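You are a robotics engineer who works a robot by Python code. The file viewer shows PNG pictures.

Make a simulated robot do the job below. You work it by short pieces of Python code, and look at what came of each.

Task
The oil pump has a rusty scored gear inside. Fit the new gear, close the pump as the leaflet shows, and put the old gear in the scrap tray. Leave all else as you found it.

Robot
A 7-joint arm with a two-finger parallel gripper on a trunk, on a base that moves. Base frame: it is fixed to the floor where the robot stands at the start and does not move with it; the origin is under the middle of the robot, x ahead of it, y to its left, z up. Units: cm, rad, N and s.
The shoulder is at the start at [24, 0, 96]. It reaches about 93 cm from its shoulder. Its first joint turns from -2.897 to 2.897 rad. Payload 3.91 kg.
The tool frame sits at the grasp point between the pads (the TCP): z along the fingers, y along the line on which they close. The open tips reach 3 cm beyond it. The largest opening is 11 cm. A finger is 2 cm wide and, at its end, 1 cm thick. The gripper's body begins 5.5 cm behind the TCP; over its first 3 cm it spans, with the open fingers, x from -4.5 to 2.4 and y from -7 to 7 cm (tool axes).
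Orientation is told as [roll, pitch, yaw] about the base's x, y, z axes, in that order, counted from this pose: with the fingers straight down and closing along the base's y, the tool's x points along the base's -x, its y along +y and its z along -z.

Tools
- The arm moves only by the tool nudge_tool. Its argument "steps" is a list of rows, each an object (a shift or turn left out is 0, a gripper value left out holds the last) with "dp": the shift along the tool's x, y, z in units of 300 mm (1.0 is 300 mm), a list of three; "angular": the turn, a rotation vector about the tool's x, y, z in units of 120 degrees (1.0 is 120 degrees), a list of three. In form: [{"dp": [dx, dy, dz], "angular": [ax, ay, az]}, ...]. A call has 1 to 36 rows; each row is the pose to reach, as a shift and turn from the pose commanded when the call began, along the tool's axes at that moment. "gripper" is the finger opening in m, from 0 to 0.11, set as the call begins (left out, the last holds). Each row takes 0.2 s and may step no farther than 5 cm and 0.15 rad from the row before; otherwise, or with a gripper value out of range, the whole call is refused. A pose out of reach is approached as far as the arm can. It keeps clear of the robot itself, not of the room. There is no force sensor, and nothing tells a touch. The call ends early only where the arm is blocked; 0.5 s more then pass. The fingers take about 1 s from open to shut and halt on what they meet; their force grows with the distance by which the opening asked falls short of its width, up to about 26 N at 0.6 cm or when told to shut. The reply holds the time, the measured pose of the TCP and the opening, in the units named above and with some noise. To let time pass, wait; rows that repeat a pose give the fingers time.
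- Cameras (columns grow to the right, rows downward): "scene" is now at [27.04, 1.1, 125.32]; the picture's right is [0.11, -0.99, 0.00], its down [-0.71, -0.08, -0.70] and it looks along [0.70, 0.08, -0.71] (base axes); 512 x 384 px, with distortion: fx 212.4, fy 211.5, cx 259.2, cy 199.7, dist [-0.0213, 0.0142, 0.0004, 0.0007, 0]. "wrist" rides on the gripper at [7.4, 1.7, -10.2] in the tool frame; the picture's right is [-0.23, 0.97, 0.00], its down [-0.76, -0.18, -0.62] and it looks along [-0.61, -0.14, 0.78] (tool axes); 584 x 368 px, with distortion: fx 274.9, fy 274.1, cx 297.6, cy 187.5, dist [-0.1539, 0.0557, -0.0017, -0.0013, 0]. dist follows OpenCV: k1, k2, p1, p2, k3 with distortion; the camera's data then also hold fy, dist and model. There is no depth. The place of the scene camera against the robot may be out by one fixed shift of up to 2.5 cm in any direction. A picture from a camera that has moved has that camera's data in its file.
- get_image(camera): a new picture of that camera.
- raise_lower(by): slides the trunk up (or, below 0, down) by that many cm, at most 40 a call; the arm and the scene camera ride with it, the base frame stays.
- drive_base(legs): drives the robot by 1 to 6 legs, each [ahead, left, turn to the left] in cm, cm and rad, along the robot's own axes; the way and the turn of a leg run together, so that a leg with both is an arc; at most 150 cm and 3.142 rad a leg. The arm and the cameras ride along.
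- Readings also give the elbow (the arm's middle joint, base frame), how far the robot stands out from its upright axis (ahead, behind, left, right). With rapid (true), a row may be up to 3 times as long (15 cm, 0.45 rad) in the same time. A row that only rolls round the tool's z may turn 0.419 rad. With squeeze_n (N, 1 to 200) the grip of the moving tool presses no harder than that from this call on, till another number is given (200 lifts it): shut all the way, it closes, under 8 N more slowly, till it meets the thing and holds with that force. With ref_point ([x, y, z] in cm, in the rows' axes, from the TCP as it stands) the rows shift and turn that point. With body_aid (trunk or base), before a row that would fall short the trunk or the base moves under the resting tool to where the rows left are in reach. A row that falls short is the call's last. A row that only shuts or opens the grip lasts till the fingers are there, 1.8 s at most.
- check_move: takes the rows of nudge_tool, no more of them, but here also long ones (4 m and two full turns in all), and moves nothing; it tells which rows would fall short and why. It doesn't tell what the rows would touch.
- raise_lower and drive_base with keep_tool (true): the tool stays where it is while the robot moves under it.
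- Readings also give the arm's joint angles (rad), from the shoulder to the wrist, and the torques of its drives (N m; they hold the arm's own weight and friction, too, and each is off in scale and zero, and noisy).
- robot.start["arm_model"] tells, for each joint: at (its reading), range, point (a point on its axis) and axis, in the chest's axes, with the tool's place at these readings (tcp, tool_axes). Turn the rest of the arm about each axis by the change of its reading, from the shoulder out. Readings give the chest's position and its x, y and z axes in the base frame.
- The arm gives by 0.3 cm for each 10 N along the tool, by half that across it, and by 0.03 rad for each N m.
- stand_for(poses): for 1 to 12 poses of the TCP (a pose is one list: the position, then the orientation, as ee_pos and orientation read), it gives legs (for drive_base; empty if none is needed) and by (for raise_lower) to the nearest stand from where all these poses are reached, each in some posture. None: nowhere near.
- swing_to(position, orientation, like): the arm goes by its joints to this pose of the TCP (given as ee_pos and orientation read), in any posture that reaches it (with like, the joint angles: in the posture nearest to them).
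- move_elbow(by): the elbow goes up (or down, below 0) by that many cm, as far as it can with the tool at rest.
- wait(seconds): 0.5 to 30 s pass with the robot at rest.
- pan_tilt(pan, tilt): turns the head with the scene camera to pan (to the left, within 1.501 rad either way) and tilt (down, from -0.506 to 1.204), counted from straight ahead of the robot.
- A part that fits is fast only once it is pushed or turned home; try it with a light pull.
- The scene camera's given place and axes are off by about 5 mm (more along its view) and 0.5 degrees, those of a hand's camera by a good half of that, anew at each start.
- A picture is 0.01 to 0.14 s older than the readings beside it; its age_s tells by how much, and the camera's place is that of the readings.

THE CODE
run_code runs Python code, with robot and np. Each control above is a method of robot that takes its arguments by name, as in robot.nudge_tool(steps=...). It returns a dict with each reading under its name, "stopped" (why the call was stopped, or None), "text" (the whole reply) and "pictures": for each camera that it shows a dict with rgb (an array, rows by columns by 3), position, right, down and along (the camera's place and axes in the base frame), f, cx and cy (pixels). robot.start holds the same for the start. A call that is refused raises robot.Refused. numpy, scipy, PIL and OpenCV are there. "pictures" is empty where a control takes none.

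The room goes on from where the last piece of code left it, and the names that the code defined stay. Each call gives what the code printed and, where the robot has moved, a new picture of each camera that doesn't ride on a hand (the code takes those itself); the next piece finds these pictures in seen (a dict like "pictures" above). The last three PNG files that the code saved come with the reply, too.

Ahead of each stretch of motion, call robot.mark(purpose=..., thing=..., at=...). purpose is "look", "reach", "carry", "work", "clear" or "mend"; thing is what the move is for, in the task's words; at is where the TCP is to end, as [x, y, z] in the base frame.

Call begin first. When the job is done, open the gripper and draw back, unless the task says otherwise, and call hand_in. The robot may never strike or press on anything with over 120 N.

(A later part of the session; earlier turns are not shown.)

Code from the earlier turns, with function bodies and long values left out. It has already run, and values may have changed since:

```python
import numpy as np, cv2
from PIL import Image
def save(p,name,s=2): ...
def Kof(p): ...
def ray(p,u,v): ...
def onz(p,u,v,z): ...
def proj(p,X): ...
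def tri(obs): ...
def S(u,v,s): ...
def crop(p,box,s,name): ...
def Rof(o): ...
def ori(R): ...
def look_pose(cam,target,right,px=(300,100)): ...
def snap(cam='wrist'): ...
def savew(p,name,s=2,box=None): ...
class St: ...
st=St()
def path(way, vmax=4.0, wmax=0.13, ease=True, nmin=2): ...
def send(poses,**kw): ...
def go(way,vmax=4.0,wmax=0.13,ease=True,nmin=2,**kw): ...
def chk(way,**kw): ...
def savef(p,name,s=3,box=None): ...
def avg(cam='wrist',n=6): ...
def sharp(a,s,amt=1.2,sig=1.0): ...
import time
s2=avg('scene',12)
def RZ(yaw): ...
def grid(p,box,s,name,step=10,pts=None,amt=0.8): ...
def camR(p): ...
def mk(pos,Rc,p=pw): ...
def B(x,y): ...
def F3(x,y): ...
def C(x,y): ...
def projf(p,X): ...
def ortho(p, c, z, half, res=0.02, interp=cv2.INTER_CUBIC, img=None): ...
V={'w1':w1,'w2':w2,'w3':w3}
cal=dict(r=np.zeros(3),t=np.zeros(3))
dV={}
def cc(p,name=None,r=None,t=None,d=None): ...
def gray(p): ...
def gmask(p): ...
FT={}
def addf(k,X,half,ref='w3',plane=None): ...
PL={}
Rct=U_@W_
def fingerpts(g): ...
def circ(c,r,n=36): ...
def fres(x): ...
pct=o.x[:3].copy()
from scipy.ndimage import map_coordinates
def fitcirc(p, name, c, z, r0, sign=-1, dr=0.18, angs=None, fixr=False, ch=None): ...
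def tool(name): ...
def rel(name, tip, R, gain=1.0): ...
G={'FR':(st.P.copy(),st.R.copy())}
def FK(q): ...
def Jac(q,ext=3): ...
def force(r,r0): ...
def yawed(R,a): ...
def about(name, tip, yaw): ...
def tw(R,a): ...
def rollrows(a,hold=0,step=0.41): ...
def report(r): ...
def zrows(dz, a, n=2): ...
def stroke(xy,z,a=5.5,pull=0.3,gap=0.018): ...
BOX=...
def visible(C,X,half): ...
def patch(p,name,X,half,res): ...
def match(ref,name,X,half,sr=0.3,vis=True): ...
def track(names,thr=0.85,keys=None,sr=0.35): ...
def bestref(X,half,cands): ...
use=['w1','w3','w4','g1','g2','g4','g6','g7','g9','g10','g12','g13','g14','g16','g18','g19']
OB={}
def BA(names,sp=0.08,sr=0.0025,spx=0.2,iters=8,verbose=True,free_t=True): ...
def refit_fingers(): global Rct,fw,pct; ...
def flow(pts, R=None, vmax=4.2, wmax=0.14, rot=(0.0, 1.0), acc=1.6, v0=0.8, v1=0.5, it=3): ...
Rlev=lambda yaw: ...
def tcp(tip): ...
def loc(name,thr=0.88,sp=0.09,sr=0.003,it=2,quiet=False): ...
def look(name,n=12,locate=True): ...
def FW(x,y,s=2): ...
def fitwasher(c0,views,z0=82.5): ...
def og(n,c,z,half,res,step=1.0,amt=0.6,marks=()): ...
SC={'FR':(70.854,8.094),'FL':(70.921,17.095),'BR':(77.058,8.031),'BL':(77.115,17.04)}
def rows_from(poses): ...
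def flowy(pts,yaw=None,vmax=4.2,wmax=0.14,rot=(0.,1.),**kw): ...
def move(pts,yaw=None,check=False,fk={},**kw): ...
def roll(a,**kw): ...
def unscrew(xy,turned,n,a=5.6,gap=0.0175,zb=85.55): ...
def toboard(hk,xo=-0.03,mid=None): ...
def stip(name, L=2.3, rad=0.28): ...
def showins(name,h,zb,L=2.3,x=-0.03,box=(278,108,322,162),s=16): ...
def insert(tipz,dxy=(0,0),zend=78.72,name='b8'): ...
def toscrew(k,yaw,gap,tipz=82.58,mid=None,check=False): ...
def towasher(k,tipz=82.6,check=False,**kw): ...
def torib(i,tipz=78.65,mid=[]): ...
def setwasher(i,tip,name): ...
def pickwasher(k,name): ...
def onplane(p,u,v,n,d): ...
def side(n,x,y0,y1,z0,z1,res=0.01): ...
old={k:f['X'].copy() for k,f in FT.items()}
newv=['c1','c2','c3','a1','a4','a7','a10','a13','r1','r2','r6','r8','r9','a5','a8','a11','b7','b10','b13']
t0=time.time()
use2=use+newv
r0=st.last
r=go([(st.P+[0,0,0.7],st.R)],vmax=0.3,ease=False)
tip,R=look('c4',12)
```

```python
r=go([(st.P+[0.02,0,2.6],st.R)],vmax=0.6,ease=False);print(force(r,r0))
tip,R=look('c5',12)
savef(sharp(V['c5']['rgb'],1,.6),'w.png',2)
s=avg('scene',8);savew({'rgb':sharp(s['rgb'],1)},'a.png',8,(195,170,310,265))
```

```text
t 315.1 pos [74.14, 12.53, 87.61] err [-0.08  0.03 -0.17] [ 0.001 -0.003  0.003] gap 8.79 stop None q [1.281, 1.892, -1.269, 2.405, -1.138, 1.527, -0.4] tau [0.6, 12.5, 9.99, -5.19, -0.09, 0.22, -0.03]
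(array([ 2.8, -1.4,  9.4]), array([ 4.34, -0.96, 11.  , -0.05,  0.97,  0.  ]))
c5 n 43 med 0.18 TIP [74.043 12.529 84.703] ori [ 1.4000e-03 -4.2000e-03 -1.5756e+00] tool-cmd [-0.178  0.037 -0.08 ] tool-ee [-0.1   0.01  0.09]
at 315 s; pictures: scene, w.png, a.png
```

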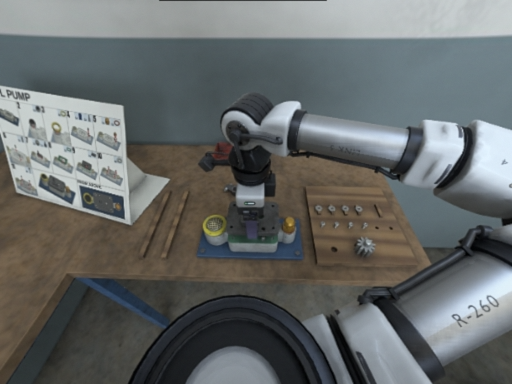

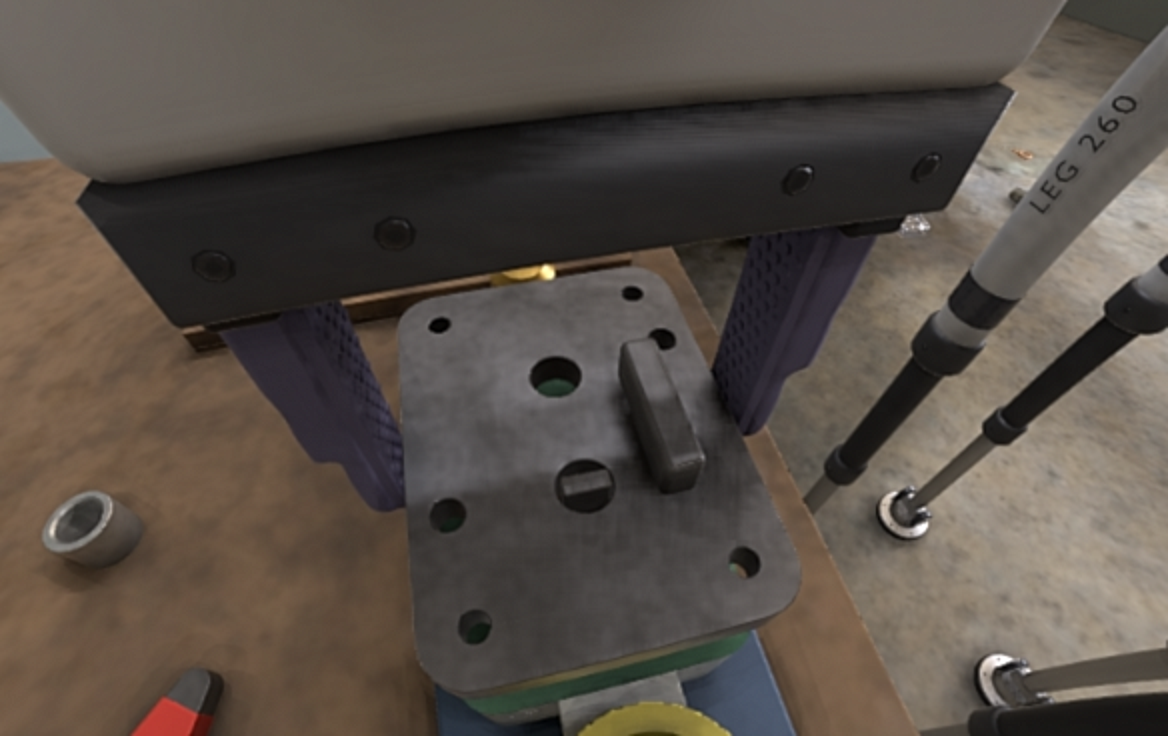

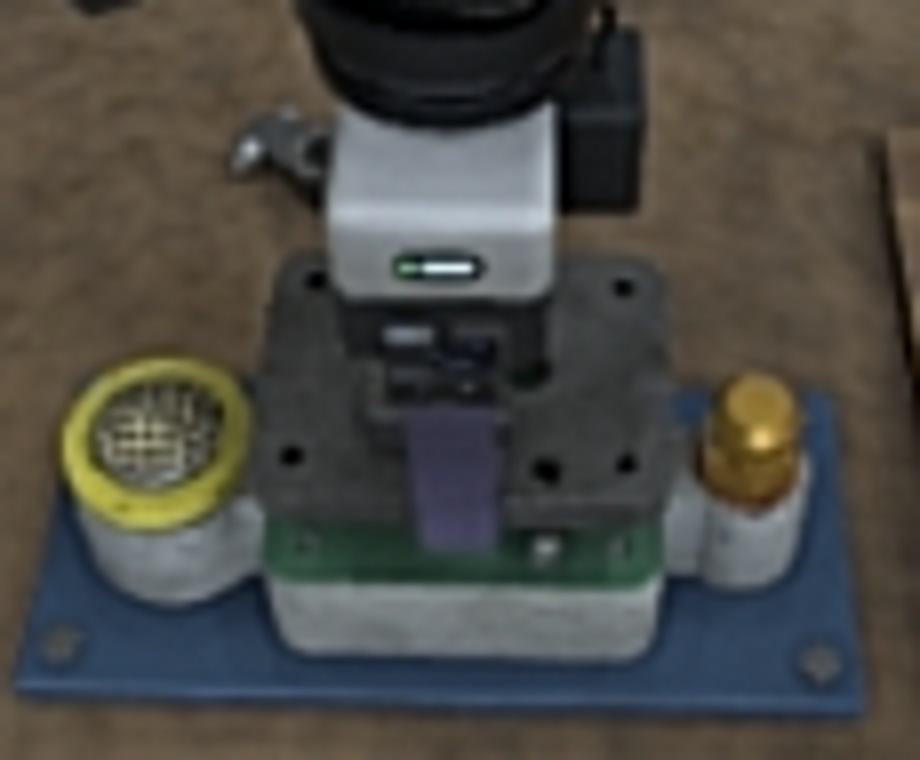

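```python
T=np.array([74.2,36.45,81.35])
pts=[st.P+[0,0,4.0],[74.2,21,91.3],[74.2,35.5,90.5],T+[0,0,4.5],T]
fk=dict(v0=0.6,v1=0.35,acc=0.9,vmax=3.6)
move(pts,check=True,fk=fk)
r=move(pts,fk=fk)
tip,R=look('c6',12)
savef(sharp(V['c6']['rgb'],1,.6),'w.png',2)
s=avg('scene',8);savew({'rgb':sharp(s['rgb'],1)},'a.png',5,(100,130,310,280))
```

```text
14 every row is in reach
[[74.2, 12.5, 88.3], [74.2, 12.6, 89.8], [74.2, 13.9, 91.3], [74.2, 17.0, 91.5], [74.2, 20.4, 91.3], [74.2, 23.8, 91.1], [74.2, 27.2, 91.0], [74.2, 30.5, 90.7], [74.2, 33.9, 90.0], [74.2, 36.1, 87.7], [74.2, 36.4, 84.9], [74.2, 36.4, 82.9], [74.2, 36.4, 81.7], [74.2, 36.4, 81.4]]
t 318.1 pos [73.95, 36.46, 81.34] err [-0.25  0.01 -0.01] [-0.    -0.003  0.003] gap 8.79 stop None q [0.435, 1.801, -1.518, 2.192, -1.353, 1.482, 0.19] tau [0.75, 15.43, 12.56, -2.32, 0.07, -0.11, 0.04]
c6 n 0 med None TIP [74.07  36.512 78.405] ori [ 8.0000e-04 -2.5000e-03 -1.5742e+00] tool-cmd [-0.133  0.07   0.055] tool-ee [0.12 0.06 0.07]
at 318 s; pictures: scene, w.png, a.png
```

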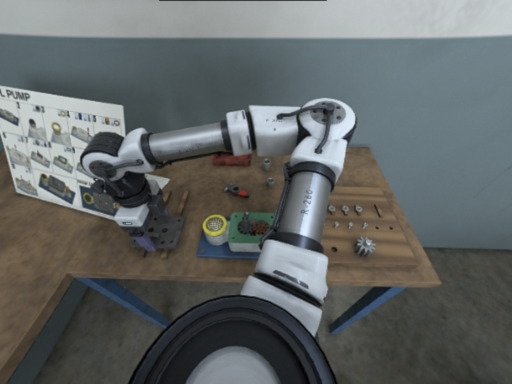

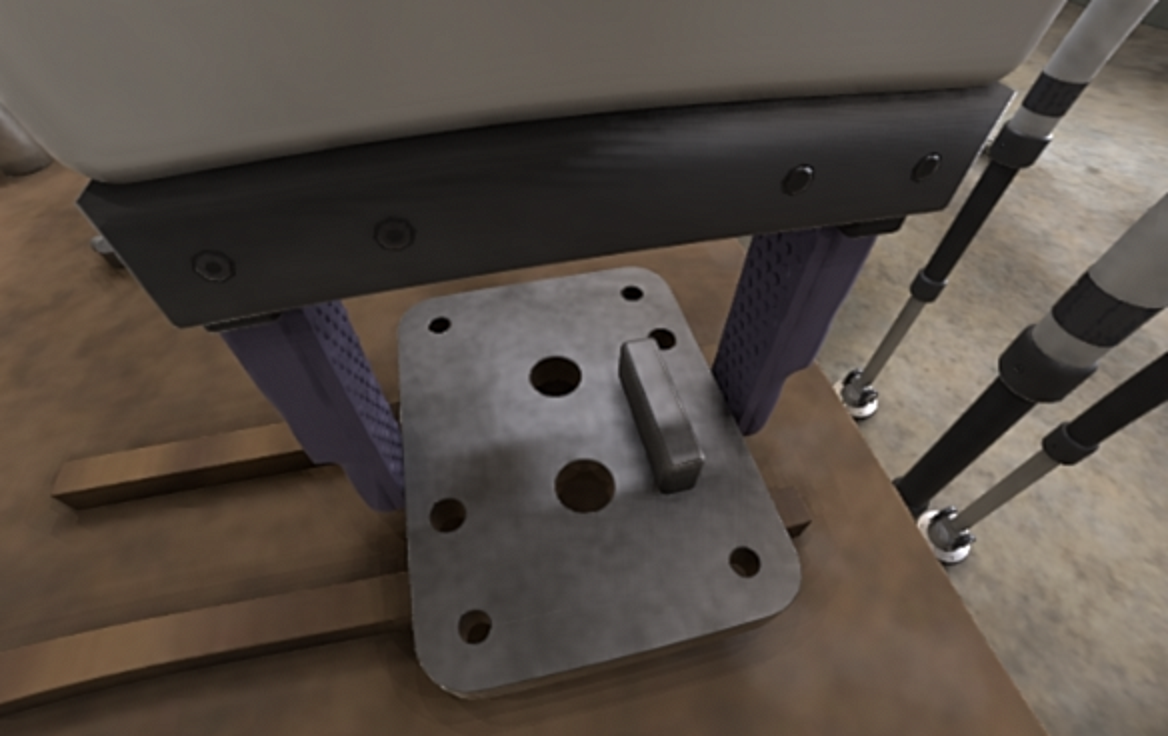

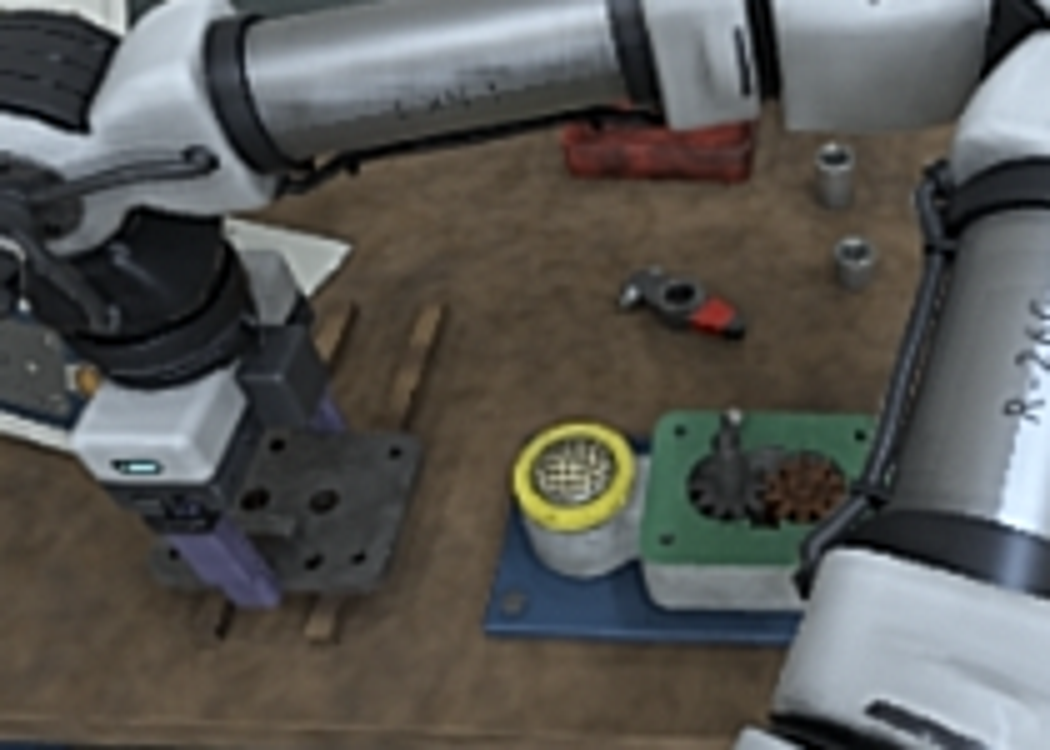

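```python
r0=st.last
r=go([(st.P+[0,0,-0.85],st.R)],vmax=0.3,ease=False);print(force(r,r0))
look('c7',12,locate=False)
savef(sharp(V['c7']['rgb'],1,.6),'w.png',2)
```

```text
t 319.1 pos [74.13, 36.4, 80.63] err [-0.07 -0.05  0.13] [-0.    -0.003  0.003] gap 8.79 stop None q [0.433, 1.794, -1.536, 2.197, -1.37, 1.471, 0.194] tau [0.05, 15.36, 11.66, -2.12, 0.17, 0.04, -0.08]
(array([-0.5,  0.4, -2.2]), array([ 0.06,  2.07, -1.97, -0.75,  0.01,  0.1 ]))
at 319 s; pictures: scene, w.png
```

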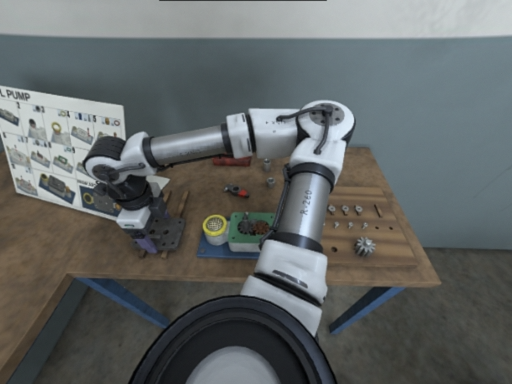

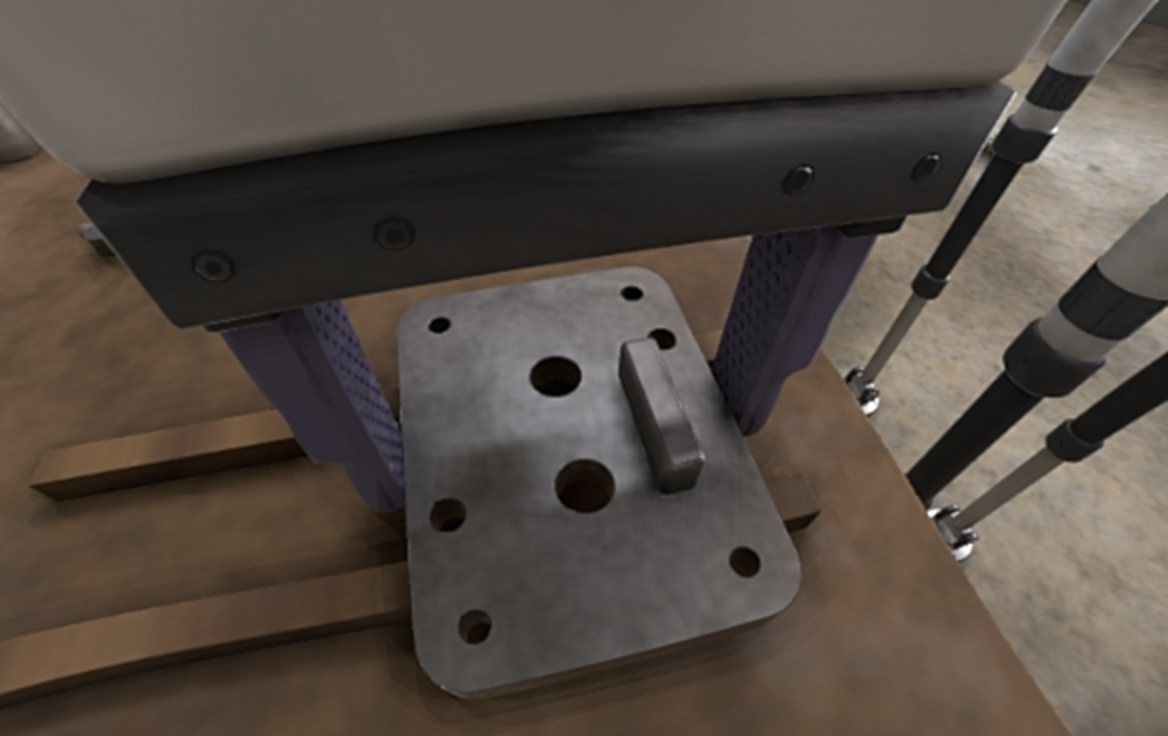

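```python
r=send([(st.P+[0,0,-0.15],st.R)]);print(force(r,r0))
robot.mark(purpose='clear',thing='pump cover',at=[float(x) for x in st.P])
r=send([(st.P,st.R)],gripper=0.101)
look('c8',12,locate=False);G['rails']=(st.P.copy(),st.R.copy(),r)
savef(sharp(V['c8']['rgb'],1,.6),'w.png',2)
```

```text
t 319.4 pos [74.13, 36.41, 80.63] err [-0.07 -0.04  0.28] [-0.    -0.003  0.003] gap 8.79 stop None q [0.433, 1.794, -1.538, 2.196, -1.37, 1.471, 0.194] tau [0.38, 14.5, 10.13, -1.62, -0.36, -0.37, 0.12]
(array([ 0.1,  0.8, -7.4]), array([-0.82,  0.92, -8.35,  0.01, -0.66, -0.1 ]))
t 320.2 pos [74.05, 36.52, 80.33] err [-0.15  0.07 -0.02] [-0.    -0.003  0.003] gap 10.14 stop None q [0.431, 1.792, -1.539, 2.196, -1.374, 1.47, 0.194] tau [0.38, 13.37, 8.71, -0.91, -0.05, -0.08, 0.01]
at 320 s; pictures: scene, w.png
```

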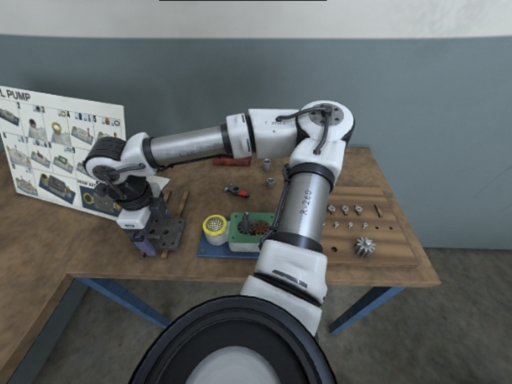

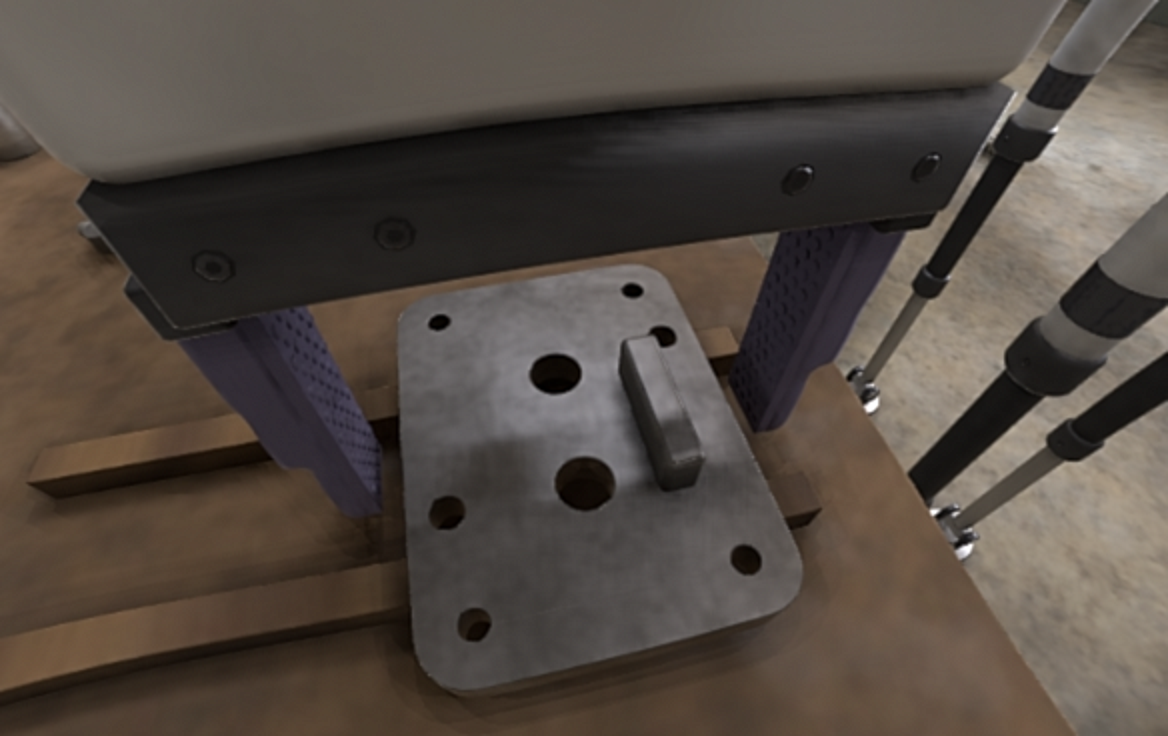

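```python
IG=np.array([74.0,10.77])
T=tcp([*IG,86.6])
robot.mark(purpose='reach',thing='old gear',at=[float(x) for x in tcp([*IG,81.3])])
pts=[st.P+[0,0,9],[74.2,28,91.8],[74.2,13,91.5],T]
r=move(pts,0,fk=dict(rot=(0.2,0.95),v0=1.0,v1=0.5,acc=1.5))
tip,R=look('o1',20)
savef(sharp(V['o1']['rgb'],1,.6),'w.png',3)
Image.fromarray(og('o1',(74,12.5),80.95,(4.8,6.3),0.01)).save('a.png')
```

```text
t 323.9 pos [74.16, 10.68, 89.61] err [-0.04 -0.03 -0.06] [ 0.006  0.002 -0.001] gap 10.14 stop None q [1.276, 1.744, -1.166, 2.379, -1.152, 1.714, -1.969] tau [0.2, 12.56, 7.46, -2.83, 0.04, 0.03, 0.1]
o1 n 45 med 0.13 TIP [73.981 10.782 86.749] ori [ 0.0024  0.001  -0.0009] tool-cmd [-0.215  0.064  0.079] tool-ee [-0.18  0.09  0.14]
at 324 s; pictures: scene, w.png, a.png
```

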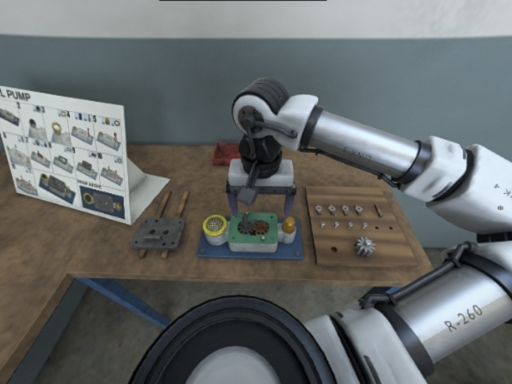

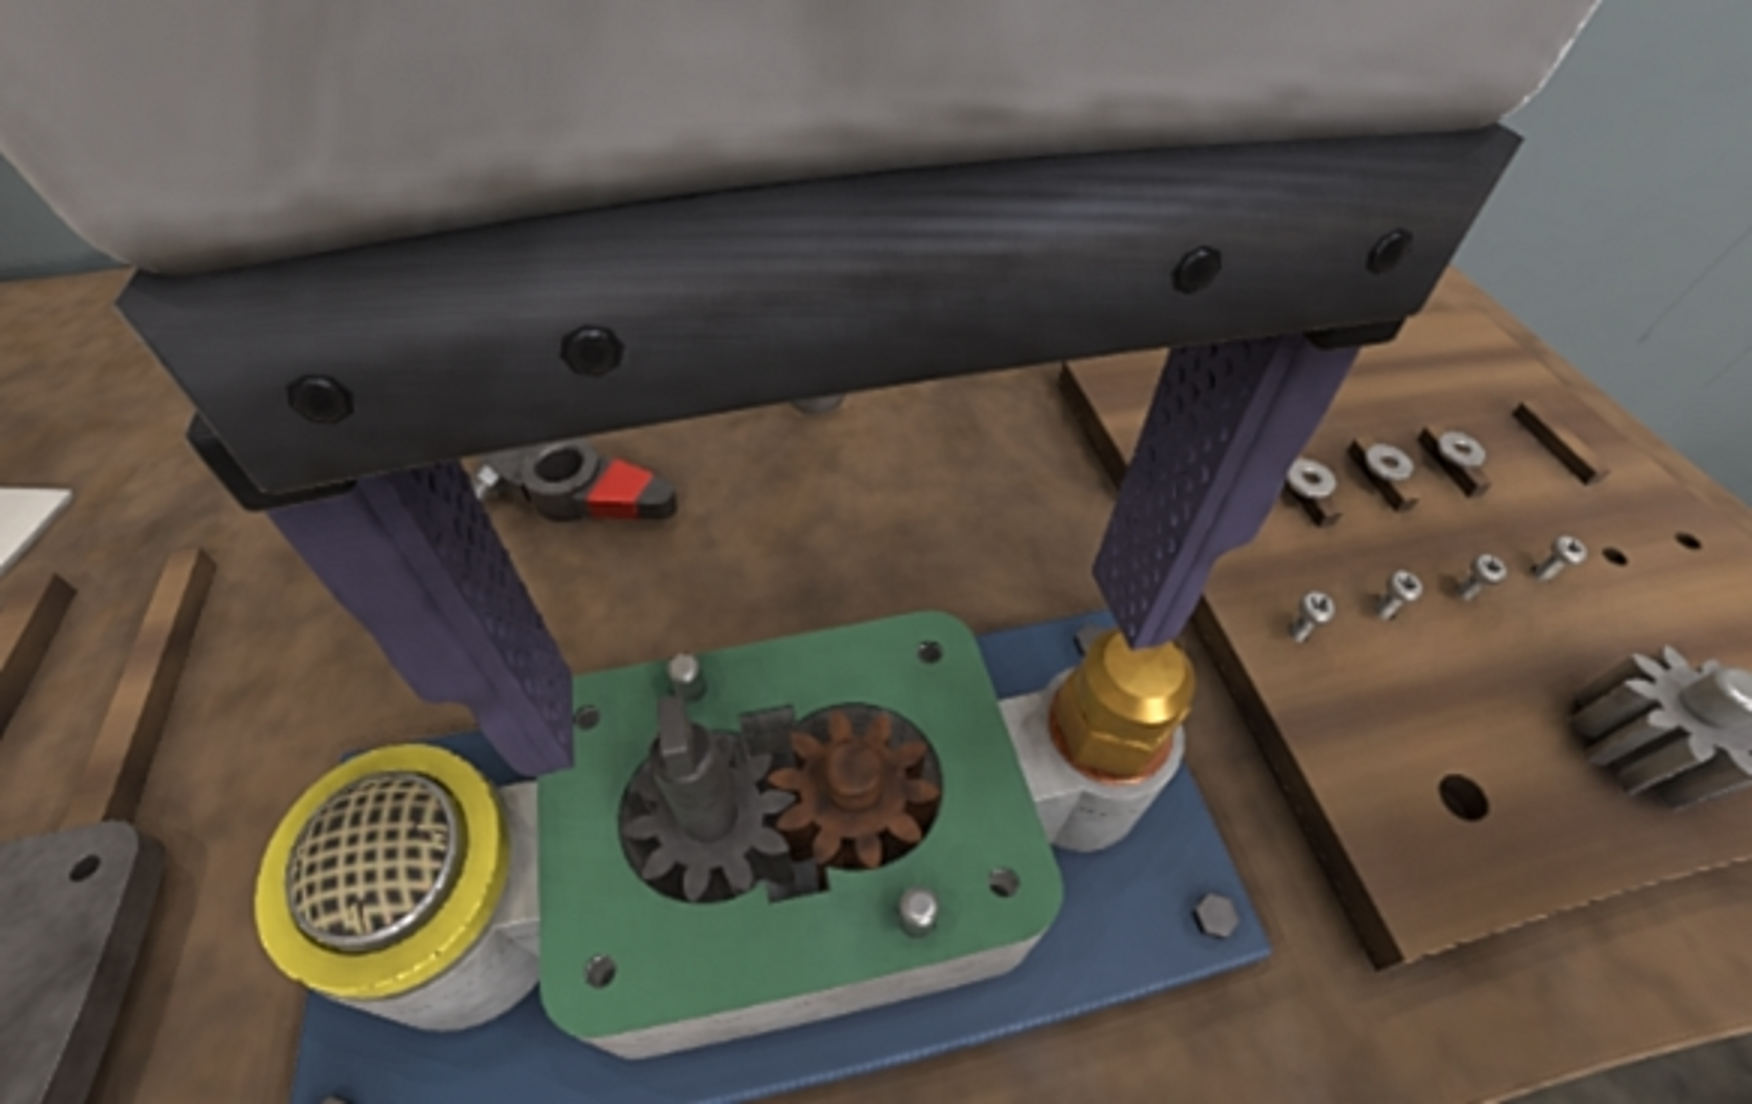

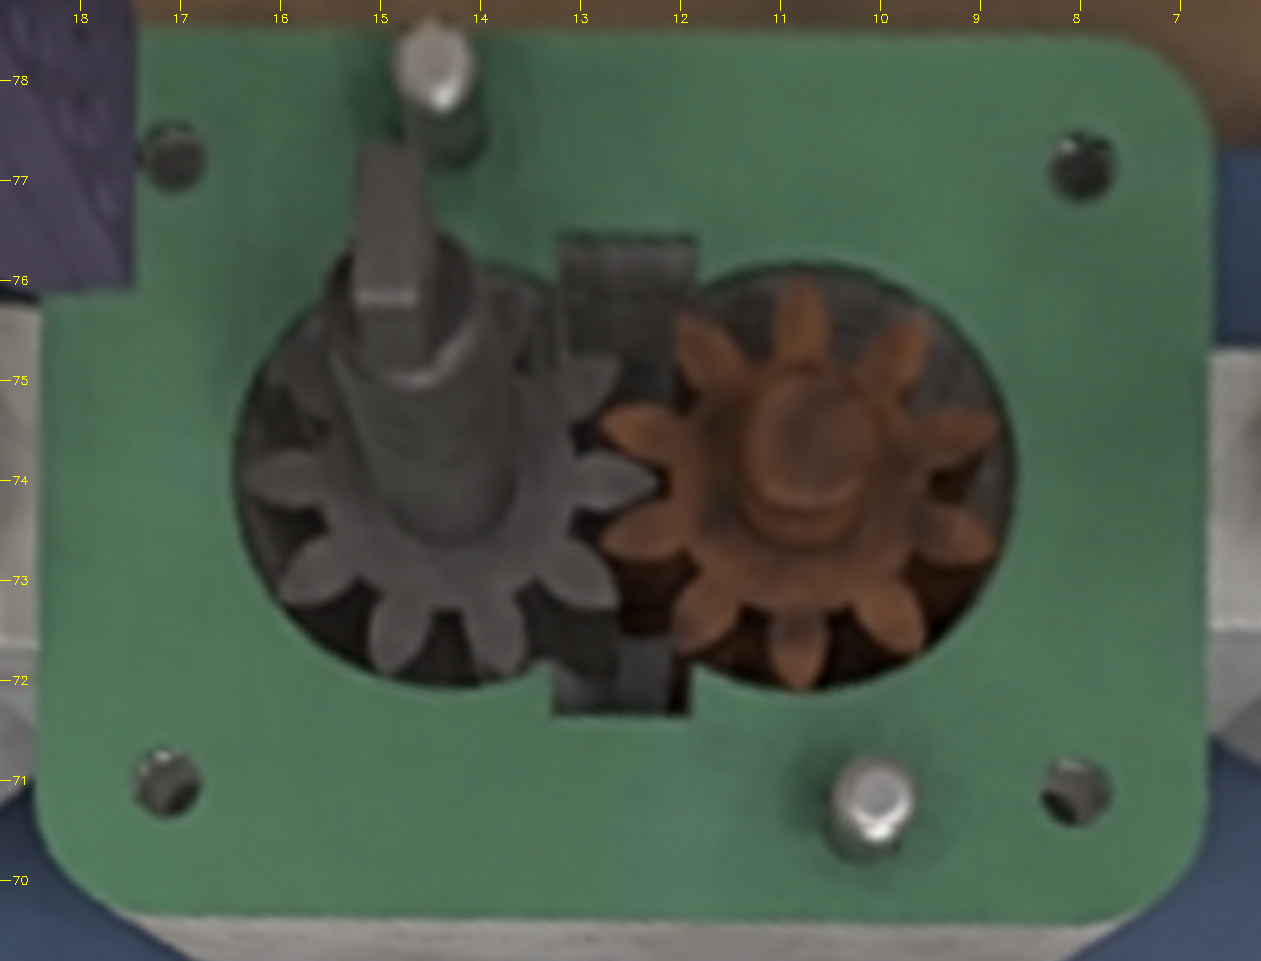

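```python
def greenness(p): 
    a=p['rgb'].astype(np.float32);return np.exp((a[...,1]-(a[...,0]+a[...,2])/2)/40)*40
ZG=81.07
for k in SC:
    c,r_,e=fitcirc(V['o1'],'o1',SC[k],ZG,0.33,sign=1,dr=0.14,ch=greenness(V['o1']));print('gasket hole',k,(c-SC[k]).round(3),round(r_,3))
print('window idler',fitcirc(V['o1'],'o1',IG,ZG,2.13,sign=1,dr=0.15,angs=np.arange(170,370,4),ch=greenness(V['o1'])))
print('window drive',fitcirc(V['o1'],'o1',(74.03,14.33),ZG,2.13,sign=1,dr=0.15,angs=np.arange(50,190,4),ch=greenness(V['o1'])))
def gearfit(n,c0,z,ch,angs=(0,360),rin=1.2,rout=2.2,ph0=0):
    # fit a ten-tooth outline by correlation
    q=cc(V[n],n)
    rr,aa=np.meshgrid(np.arange(rin,rout,0.02),np.radians(np.arange(*angs,1.0)),indexing='ij')
    d=abs((np.degrees(aa)+18)%36-18)*np.pi/180*rr
    hw=np.interp(rr,[1.2,1.28,1.33,1.55,1.75,1.95,2.06,2.1],[.6,.5,.28,.29,.25,.14,.04,-.1])
    tm=1/(1+np.exp((d-hw)/0.03));tm=(tm-tm.mean()).ravel()
    def f(x):
        X=np.stack([x[0]+rr*np.cos(aa+x[2]),x[1]+rr*np.sin(aa+x[2]),0*rr+z],-1);uv=projf(q,X).reshape(-1,2)
        v=map_coordinates(ch,[uv[:,1],uv[:,0]],order=1,mode='nearest');v=v-v.mean()
        return -(v@tm)/np.linalg.norm(v)/np.linalg.norm(tm)
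    from scipy.optimize import minimize
    ph=min(np.radians(np.arange(-18,18,2.))+ph0,key=lambda a:f([*c0,a]))
    x0=np.array([*c0,ph]);o=minimize(f,x0,method='Nelder-Mead',options=dict(initial_simplex=x0+np.vstack([np.zeros(3),np.eye(3)*[.05,.05,.03]]),xatol=1e-4,fatol=1e-6))
    return o.x[:2].round(3),round(float(np.degrees(o.x[2])),2),round(-float(o.fun),3)
a=V['o1']['rgb'].astype(np.float32)
for z in(80.8,80.9):print('old gear',z,gearfit('o1',IG,z,a[...,0]-a[...,2]))
print('drive gear',gearfit('o1',(74.03,14.33),80.9,np.minimum(a[...,0],a[...,2])-np.maximum(0,a[...,1]-a[...,0])*2,angs=(90,280),rout=2.08,ph0=np.radians(18)))
T=st.P+np.r_[IG-tip[:2],81.4-tip[2]]
pl=[(st.P+(T-st.P)*f,st.R) for f in(0.02,0.05,0.08,0.12,0.17,0.3,0.52,0.75,0.92,1)]
r=send(pl,gripper=0.021)
tip,R=look('o2',12)
grid(V['o2'],(235,95,365,200),10,'a.png')
```

```text
gasket hole FR [ 0.011 -0.009] 0.327
gasket hole FL [0.025 0.018] 0.341
gasket hole BR [0.02  0.016] 0.315
gasket hole BL [ 0.047 -0.026] 0.286
window idler (array([73.9807786 , 10.78272823]), np.float64(2.1112087014784855), np.float64(0.01605934431460021))
window drive (array([74.03075192, 14.29755183]), np.float64(2.144185100303727), np.float64(0.016953627886561407))
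old gear 80.8 (array([74.006, 10.785]), -0.5, 0.863)
old gear 80.9 (array([73.966, 10.795]), -0.5, 0.866)
drive gear (array([74.027, 14.334]), 17.56, 0.929)
t 326.2 pos [74.06, 10.73, 84.24] err [-0.16  0.03 -0.08] [ 0.004  0.002 -0.001] gap 2.17 stop None q [1.281, 1.682, -1.306, 2.438, -1.295, 1.656, -1.955] tau [0.64, 12.34, 8.03, -1.55, 0.04, -0.08, 0.03]
o2 n 5 med 0.2 TIP [73.933 10.784 81.416] ori [ 0.0003  0.0023 -0.0004] tool-cmd [-0.279  0.085  0.095] tool-ee [-0.12  0.05  0.18]
at 326 s; pictures: scene, a.png
```

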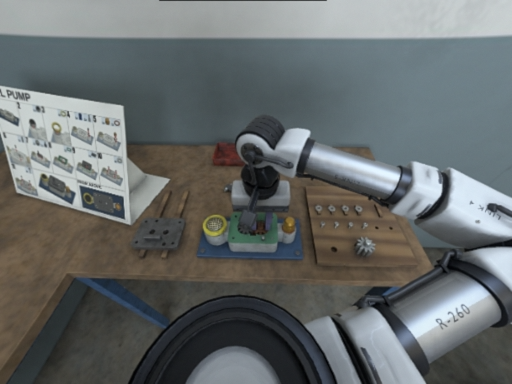

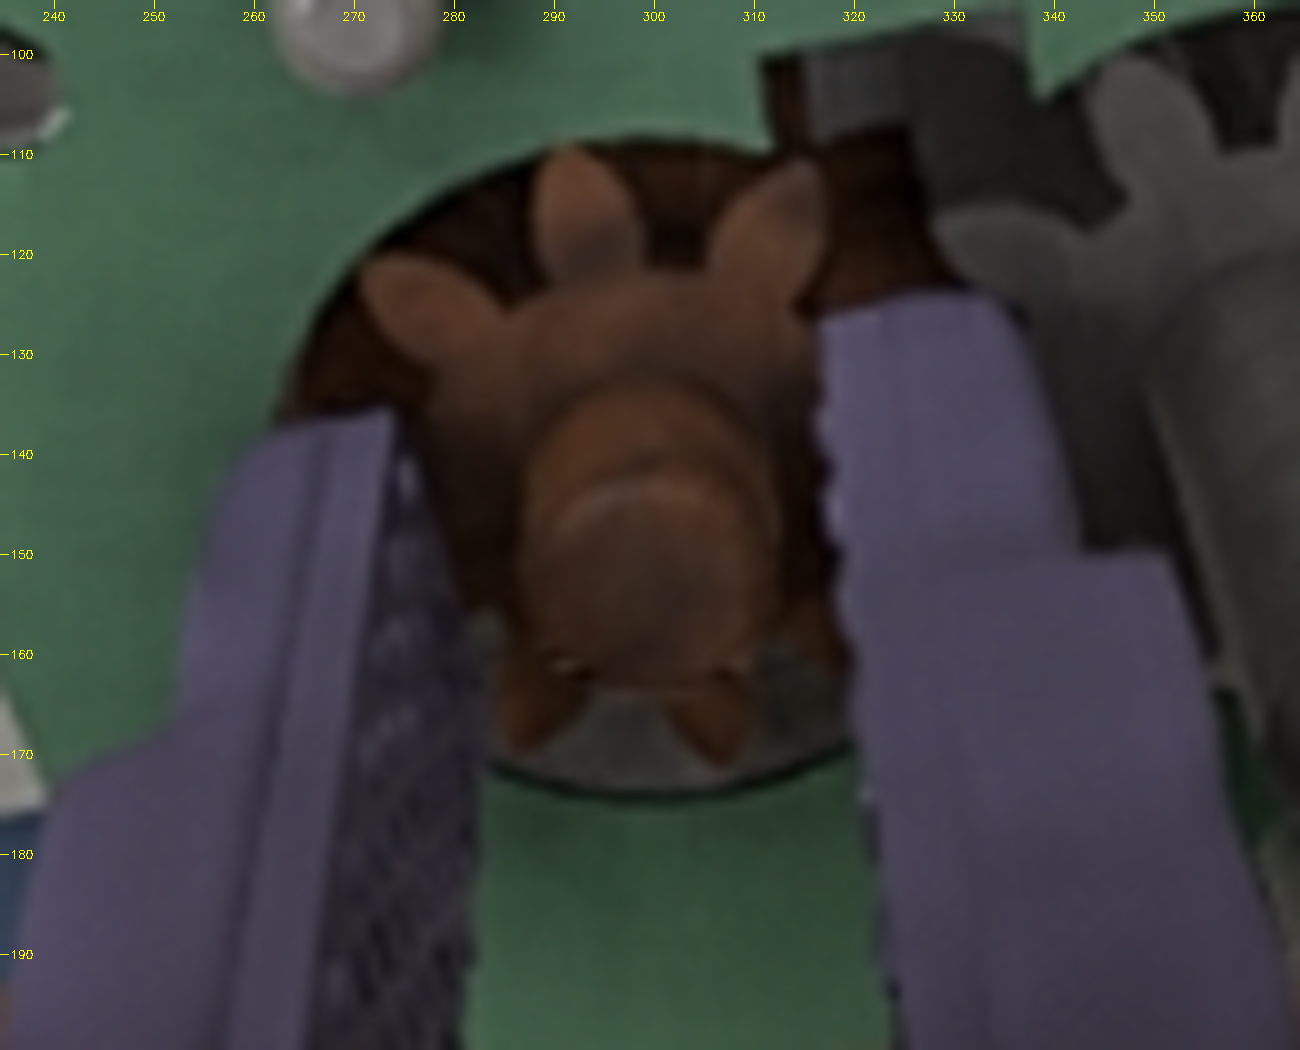

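```python
BOX[0]=((69.6,78.6),(6.6,18.6),(76,81.0));BOXrib=BOX.pop(3)
BOX+= [((70.2,70.95),(9.8,10.55),(81,82.3)),((77.05,77.8),(13.95,14.7),(81,82.3))]
BOX[3]=((73.35,74.7),(13.65,15),(81,85.45))
BOX.append(((69.6,78.5),(30.6,42.3),(77,78.4)))
for k in SC: addf('gk'+k,[*SC[k],ZG],0.55,'o1','g');FT['gk'+k]['ok']=True
for i,c in enumerate([(76.4,11.87),(71.66,11.9),(71.68,13.28)]): addf(f'gkc{i}',[*c,ZG],0.35,'o1','g');FT[f'gkc{i}']['ok']=True
loc('o2')
r0=send([(st.P+[0.03,0,0],st.R)]*3,gripper=0.0,squeeze_n=200)
look('o3',12)
robot.mark(purpose='carry',thing='old gear',at=[107.5,21,84])
r=go([(st.P+[0,0,1.2],st.R)],vmax=0.35,ease=False);print(force(r,r0))
tip,R=look('o4',12)
Image.fromarray(np.hstack([grid(V[n],(245,85,355,190),8,None) for n in('o3','o4')])).save('a.png')
```

```text
o2 n 10 med 0.14 TIP [73.938 10.793 81.434] ori [ 0.0004  0.0021 -0.0009] tool-cmd [-0.274  0.093  0.113] tool-ee [-0.12  0.06  0.19]
t 327.4 pos [74.11, 10.72, 84.23] err [-0.14  0.02 -0.09] [ 0.004  0.005 -0.003] gap 1.31 stop None q [1.281, 1.681, -1.307, 2.435, -1.293, 1.656, -1.958] tau [0.59, 12.24, 7.55, -2.58, -0.58, 0.01, 0.0]
o3 n 7 med 0.28 TIP [73.976 10.779 81.407] ori [ 0.0006  0.0052 -0.0005] tool-cmd [-0.257  0.079  0.086] tool-ee [-0.12  0.06  0.18]
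t 328.5 pos [74.17, 10.73, 85.49] err [-0.08  0.03 -0.03] [ 0.003 -0.    -0.003] gap 1.31 stop None q [1.281, 1.693, -1.276, 2.428, -1.265, 1.669, -1.957] tau [0.1, 12.71, 8.5, -2.39, 0.06, 0.14, -0.06]
(array([-2.2,  0.9,  4.6]), array([-1.32,  1.58,  4.99, -0.29,  0.33,  0.05]))
o4 n 11 med 0.29 TIP [73.942 10.783 82.497] ori [-0.001   0.0029 -0.0017] tool-cmd [-0.298  0.087 -0.024] tool-ee [-0.22  0.06  0.01]
at 329 s; pictures: scene, a.png
```

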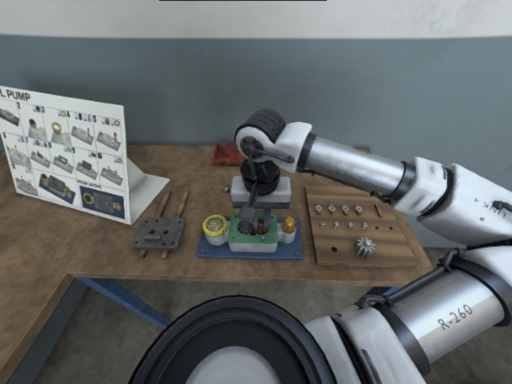

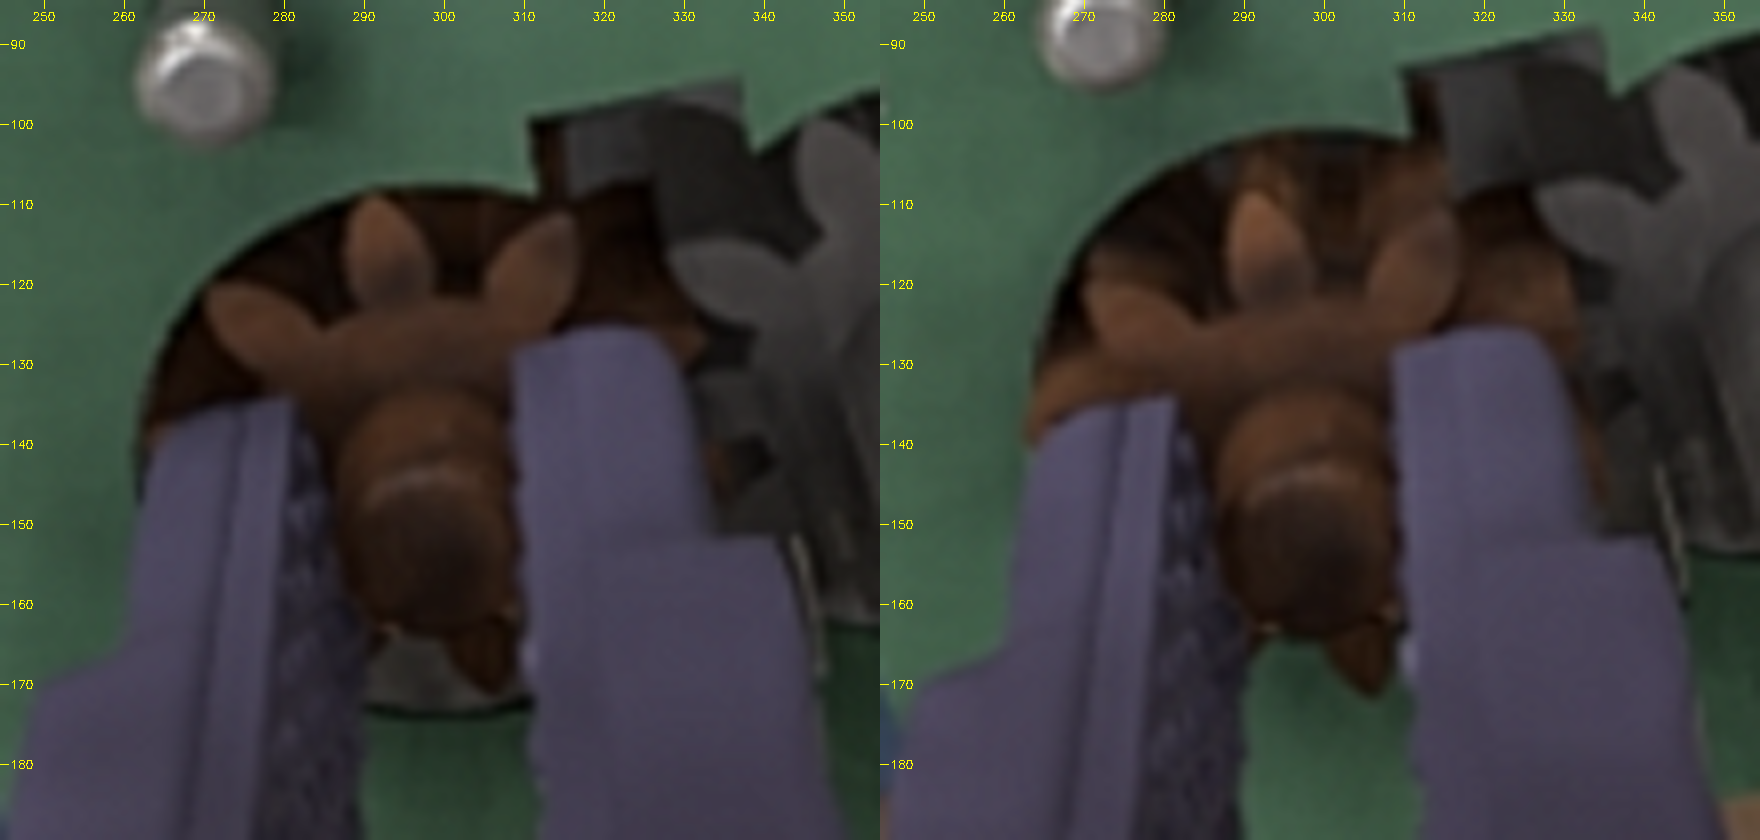

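```python
r=go([(st.P+[0.03,0,2.0],st.R),(st.P+[0.03,0,4.6],st.R)],vmax=0.8,ease=False);print(force(r,r0))
tip,R=look('o5',16)
grid(V['o5'],(225,45,375,190),8,'a.png')
s4=avg('scene',10)
Image.fromarray(np.hstack([og(n,(108,21),z,(9,10),0.04,step=2) for n,z in(('g13',79.3),('g13',76.1),('r1',79.3),('r2',79.3))])).save('b.png')
q=cc(V['w2'],'w2');g=cc(V['g13'],'g13')
savew({'rgb':sharp(s2['rgb'],1)},'c.png',12,(225,145,300,215))
```

```text
t 330.2 pos [74.23, 10.67, 89.97] err [-0.05 -0.03 -0.15] [ 0.003 -0.    -0.003] gap 1.34 stop None q [1.274, 1.742, -1.155, 2.372, -1.147, 1.726, -1.969] tau [0.12, 12.82, 8.51, -3.04, 0.12, 0.02, 0.0]
(array([-1.4,  1. ,  4.5]), array([-0.22,  1.87,  5.48, -0.28,  0.61, -0.04]))
o5 n 14 med 0.24 TIP [74.025 10.702 87.082] ori [ 0.0007  0.0021 -0.0015] tool-cmd [-0.247  0.002 -0.039] tool-ee [-0.2   0.03  0.11]
at 330 s; pictures: scene, a.png, c.png
```

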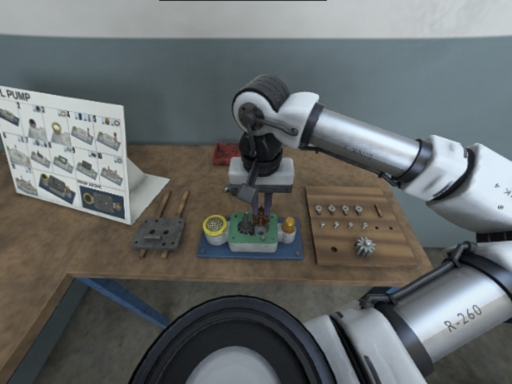

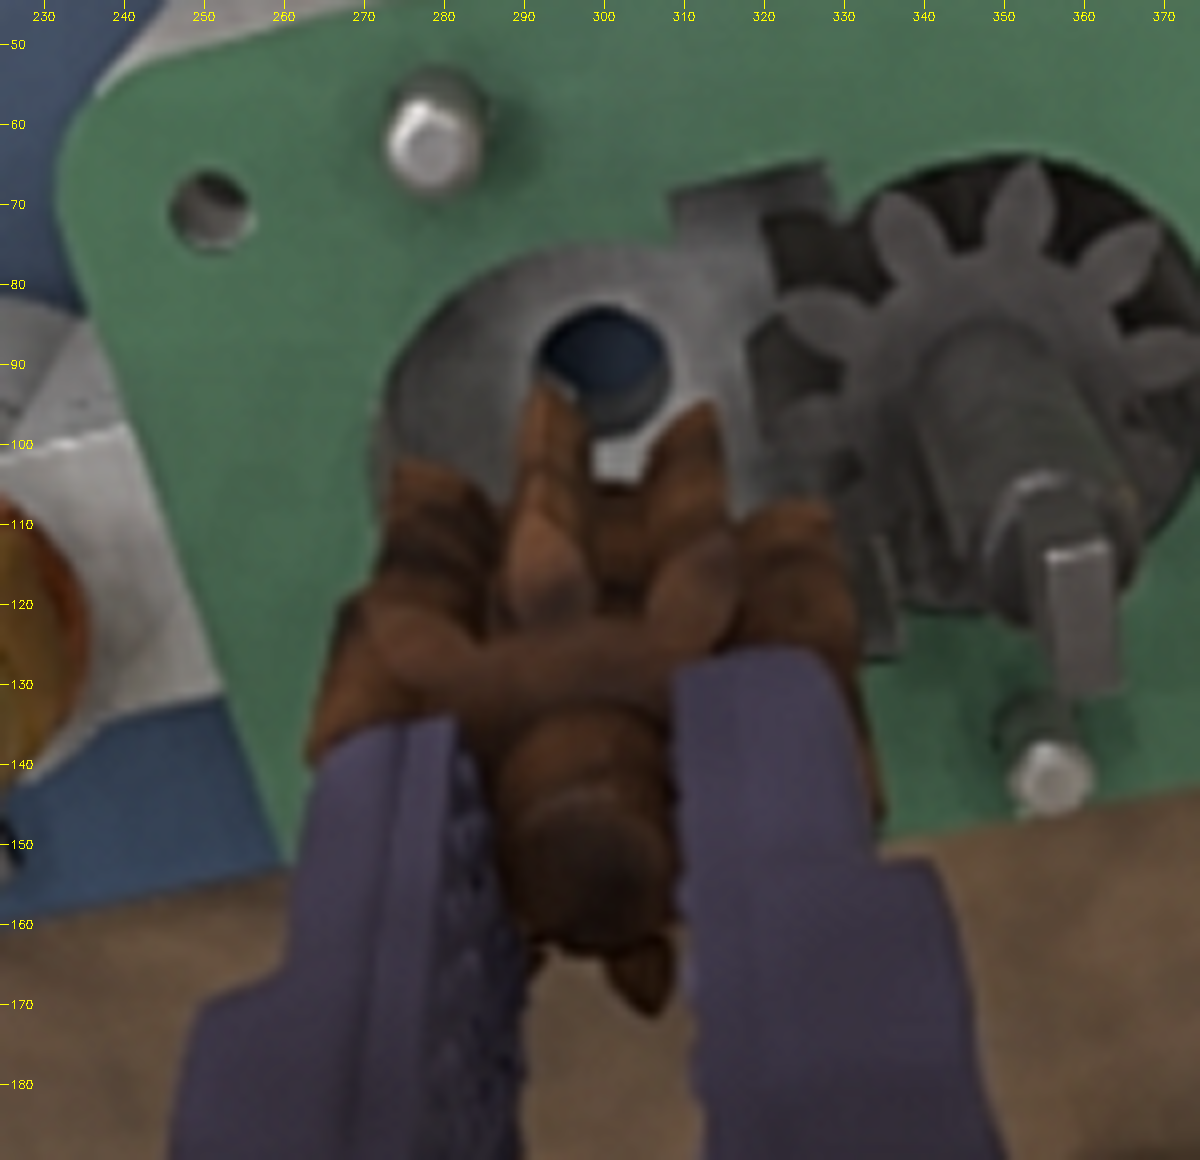

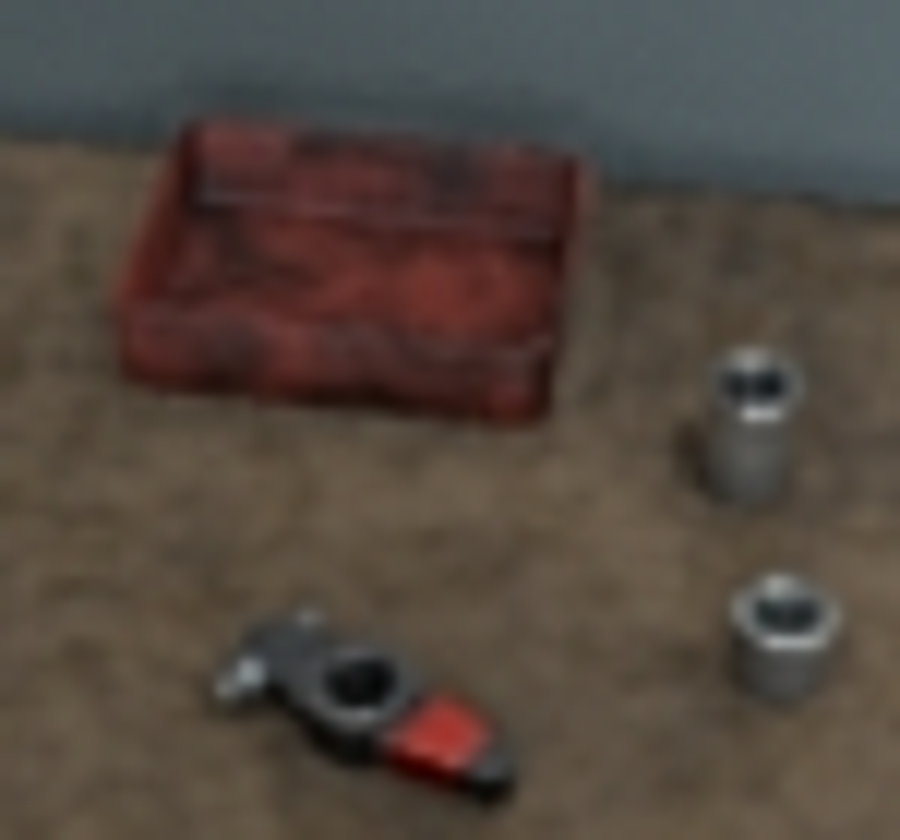

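```python
Image.fromarray(np.hstack([og(n,(108,21),z,(9,10),0.05,step=2) for n,z in(('g13',79.3),('g13',75.95),('r1',79.3),('b7',79.3))])).save('b.png')
ct=mk(pct,Rct)
for z in(3.5,5.5,6,6.3,6.6):print(z,projf(ct,[[2.06,0,z]]).round(1))
q=cc(V['o5'],'o5')
for z in(77.6,77.9,78.2):print(z,onz(q,300.2,90.7,z).round(3))
a=V['o5']['rgb'].astype(np.float32)
print('drive gear',gearfit('o5',(74.03,14.33),80.9,np.minimum(a[...,0],a[...,2])-np.maximum(0,a[...,1]-a[...,0])*2,angs=(90,240),rout=2.08,ph0=np.radians(18)))
sc=np.array([0,0,0.]);
for uv in[(225+125/12,145+315/12),(225+550/12,145+350/12),(225+580/12,145+160/12),(225+190/12,145+122/12)]:print(onz(s2,*uv,80).round(1))
```

```text
3.5 [[290.1 108.8]]
5.5 [[290.9  95.3]]
6 [[291.1  92.4]]
6.3 [[291.2  90.7]]
6.6 [[291.3  89.1]]
77.6 [74.172 10.8   77.6  ]
77.9 [74.071 10.822 77.9  ]
78.2 [73.969 10.843 78.2  ]
drive gear (array([74.025, 14.335]), 17.5, 0.941)
[104.3  27.9  80. ]
[104.   15.6  80. ]
[113.5  15.4  80. ]
[114.3  27.7  80. ]
at 330 s; pictures: b.png
```

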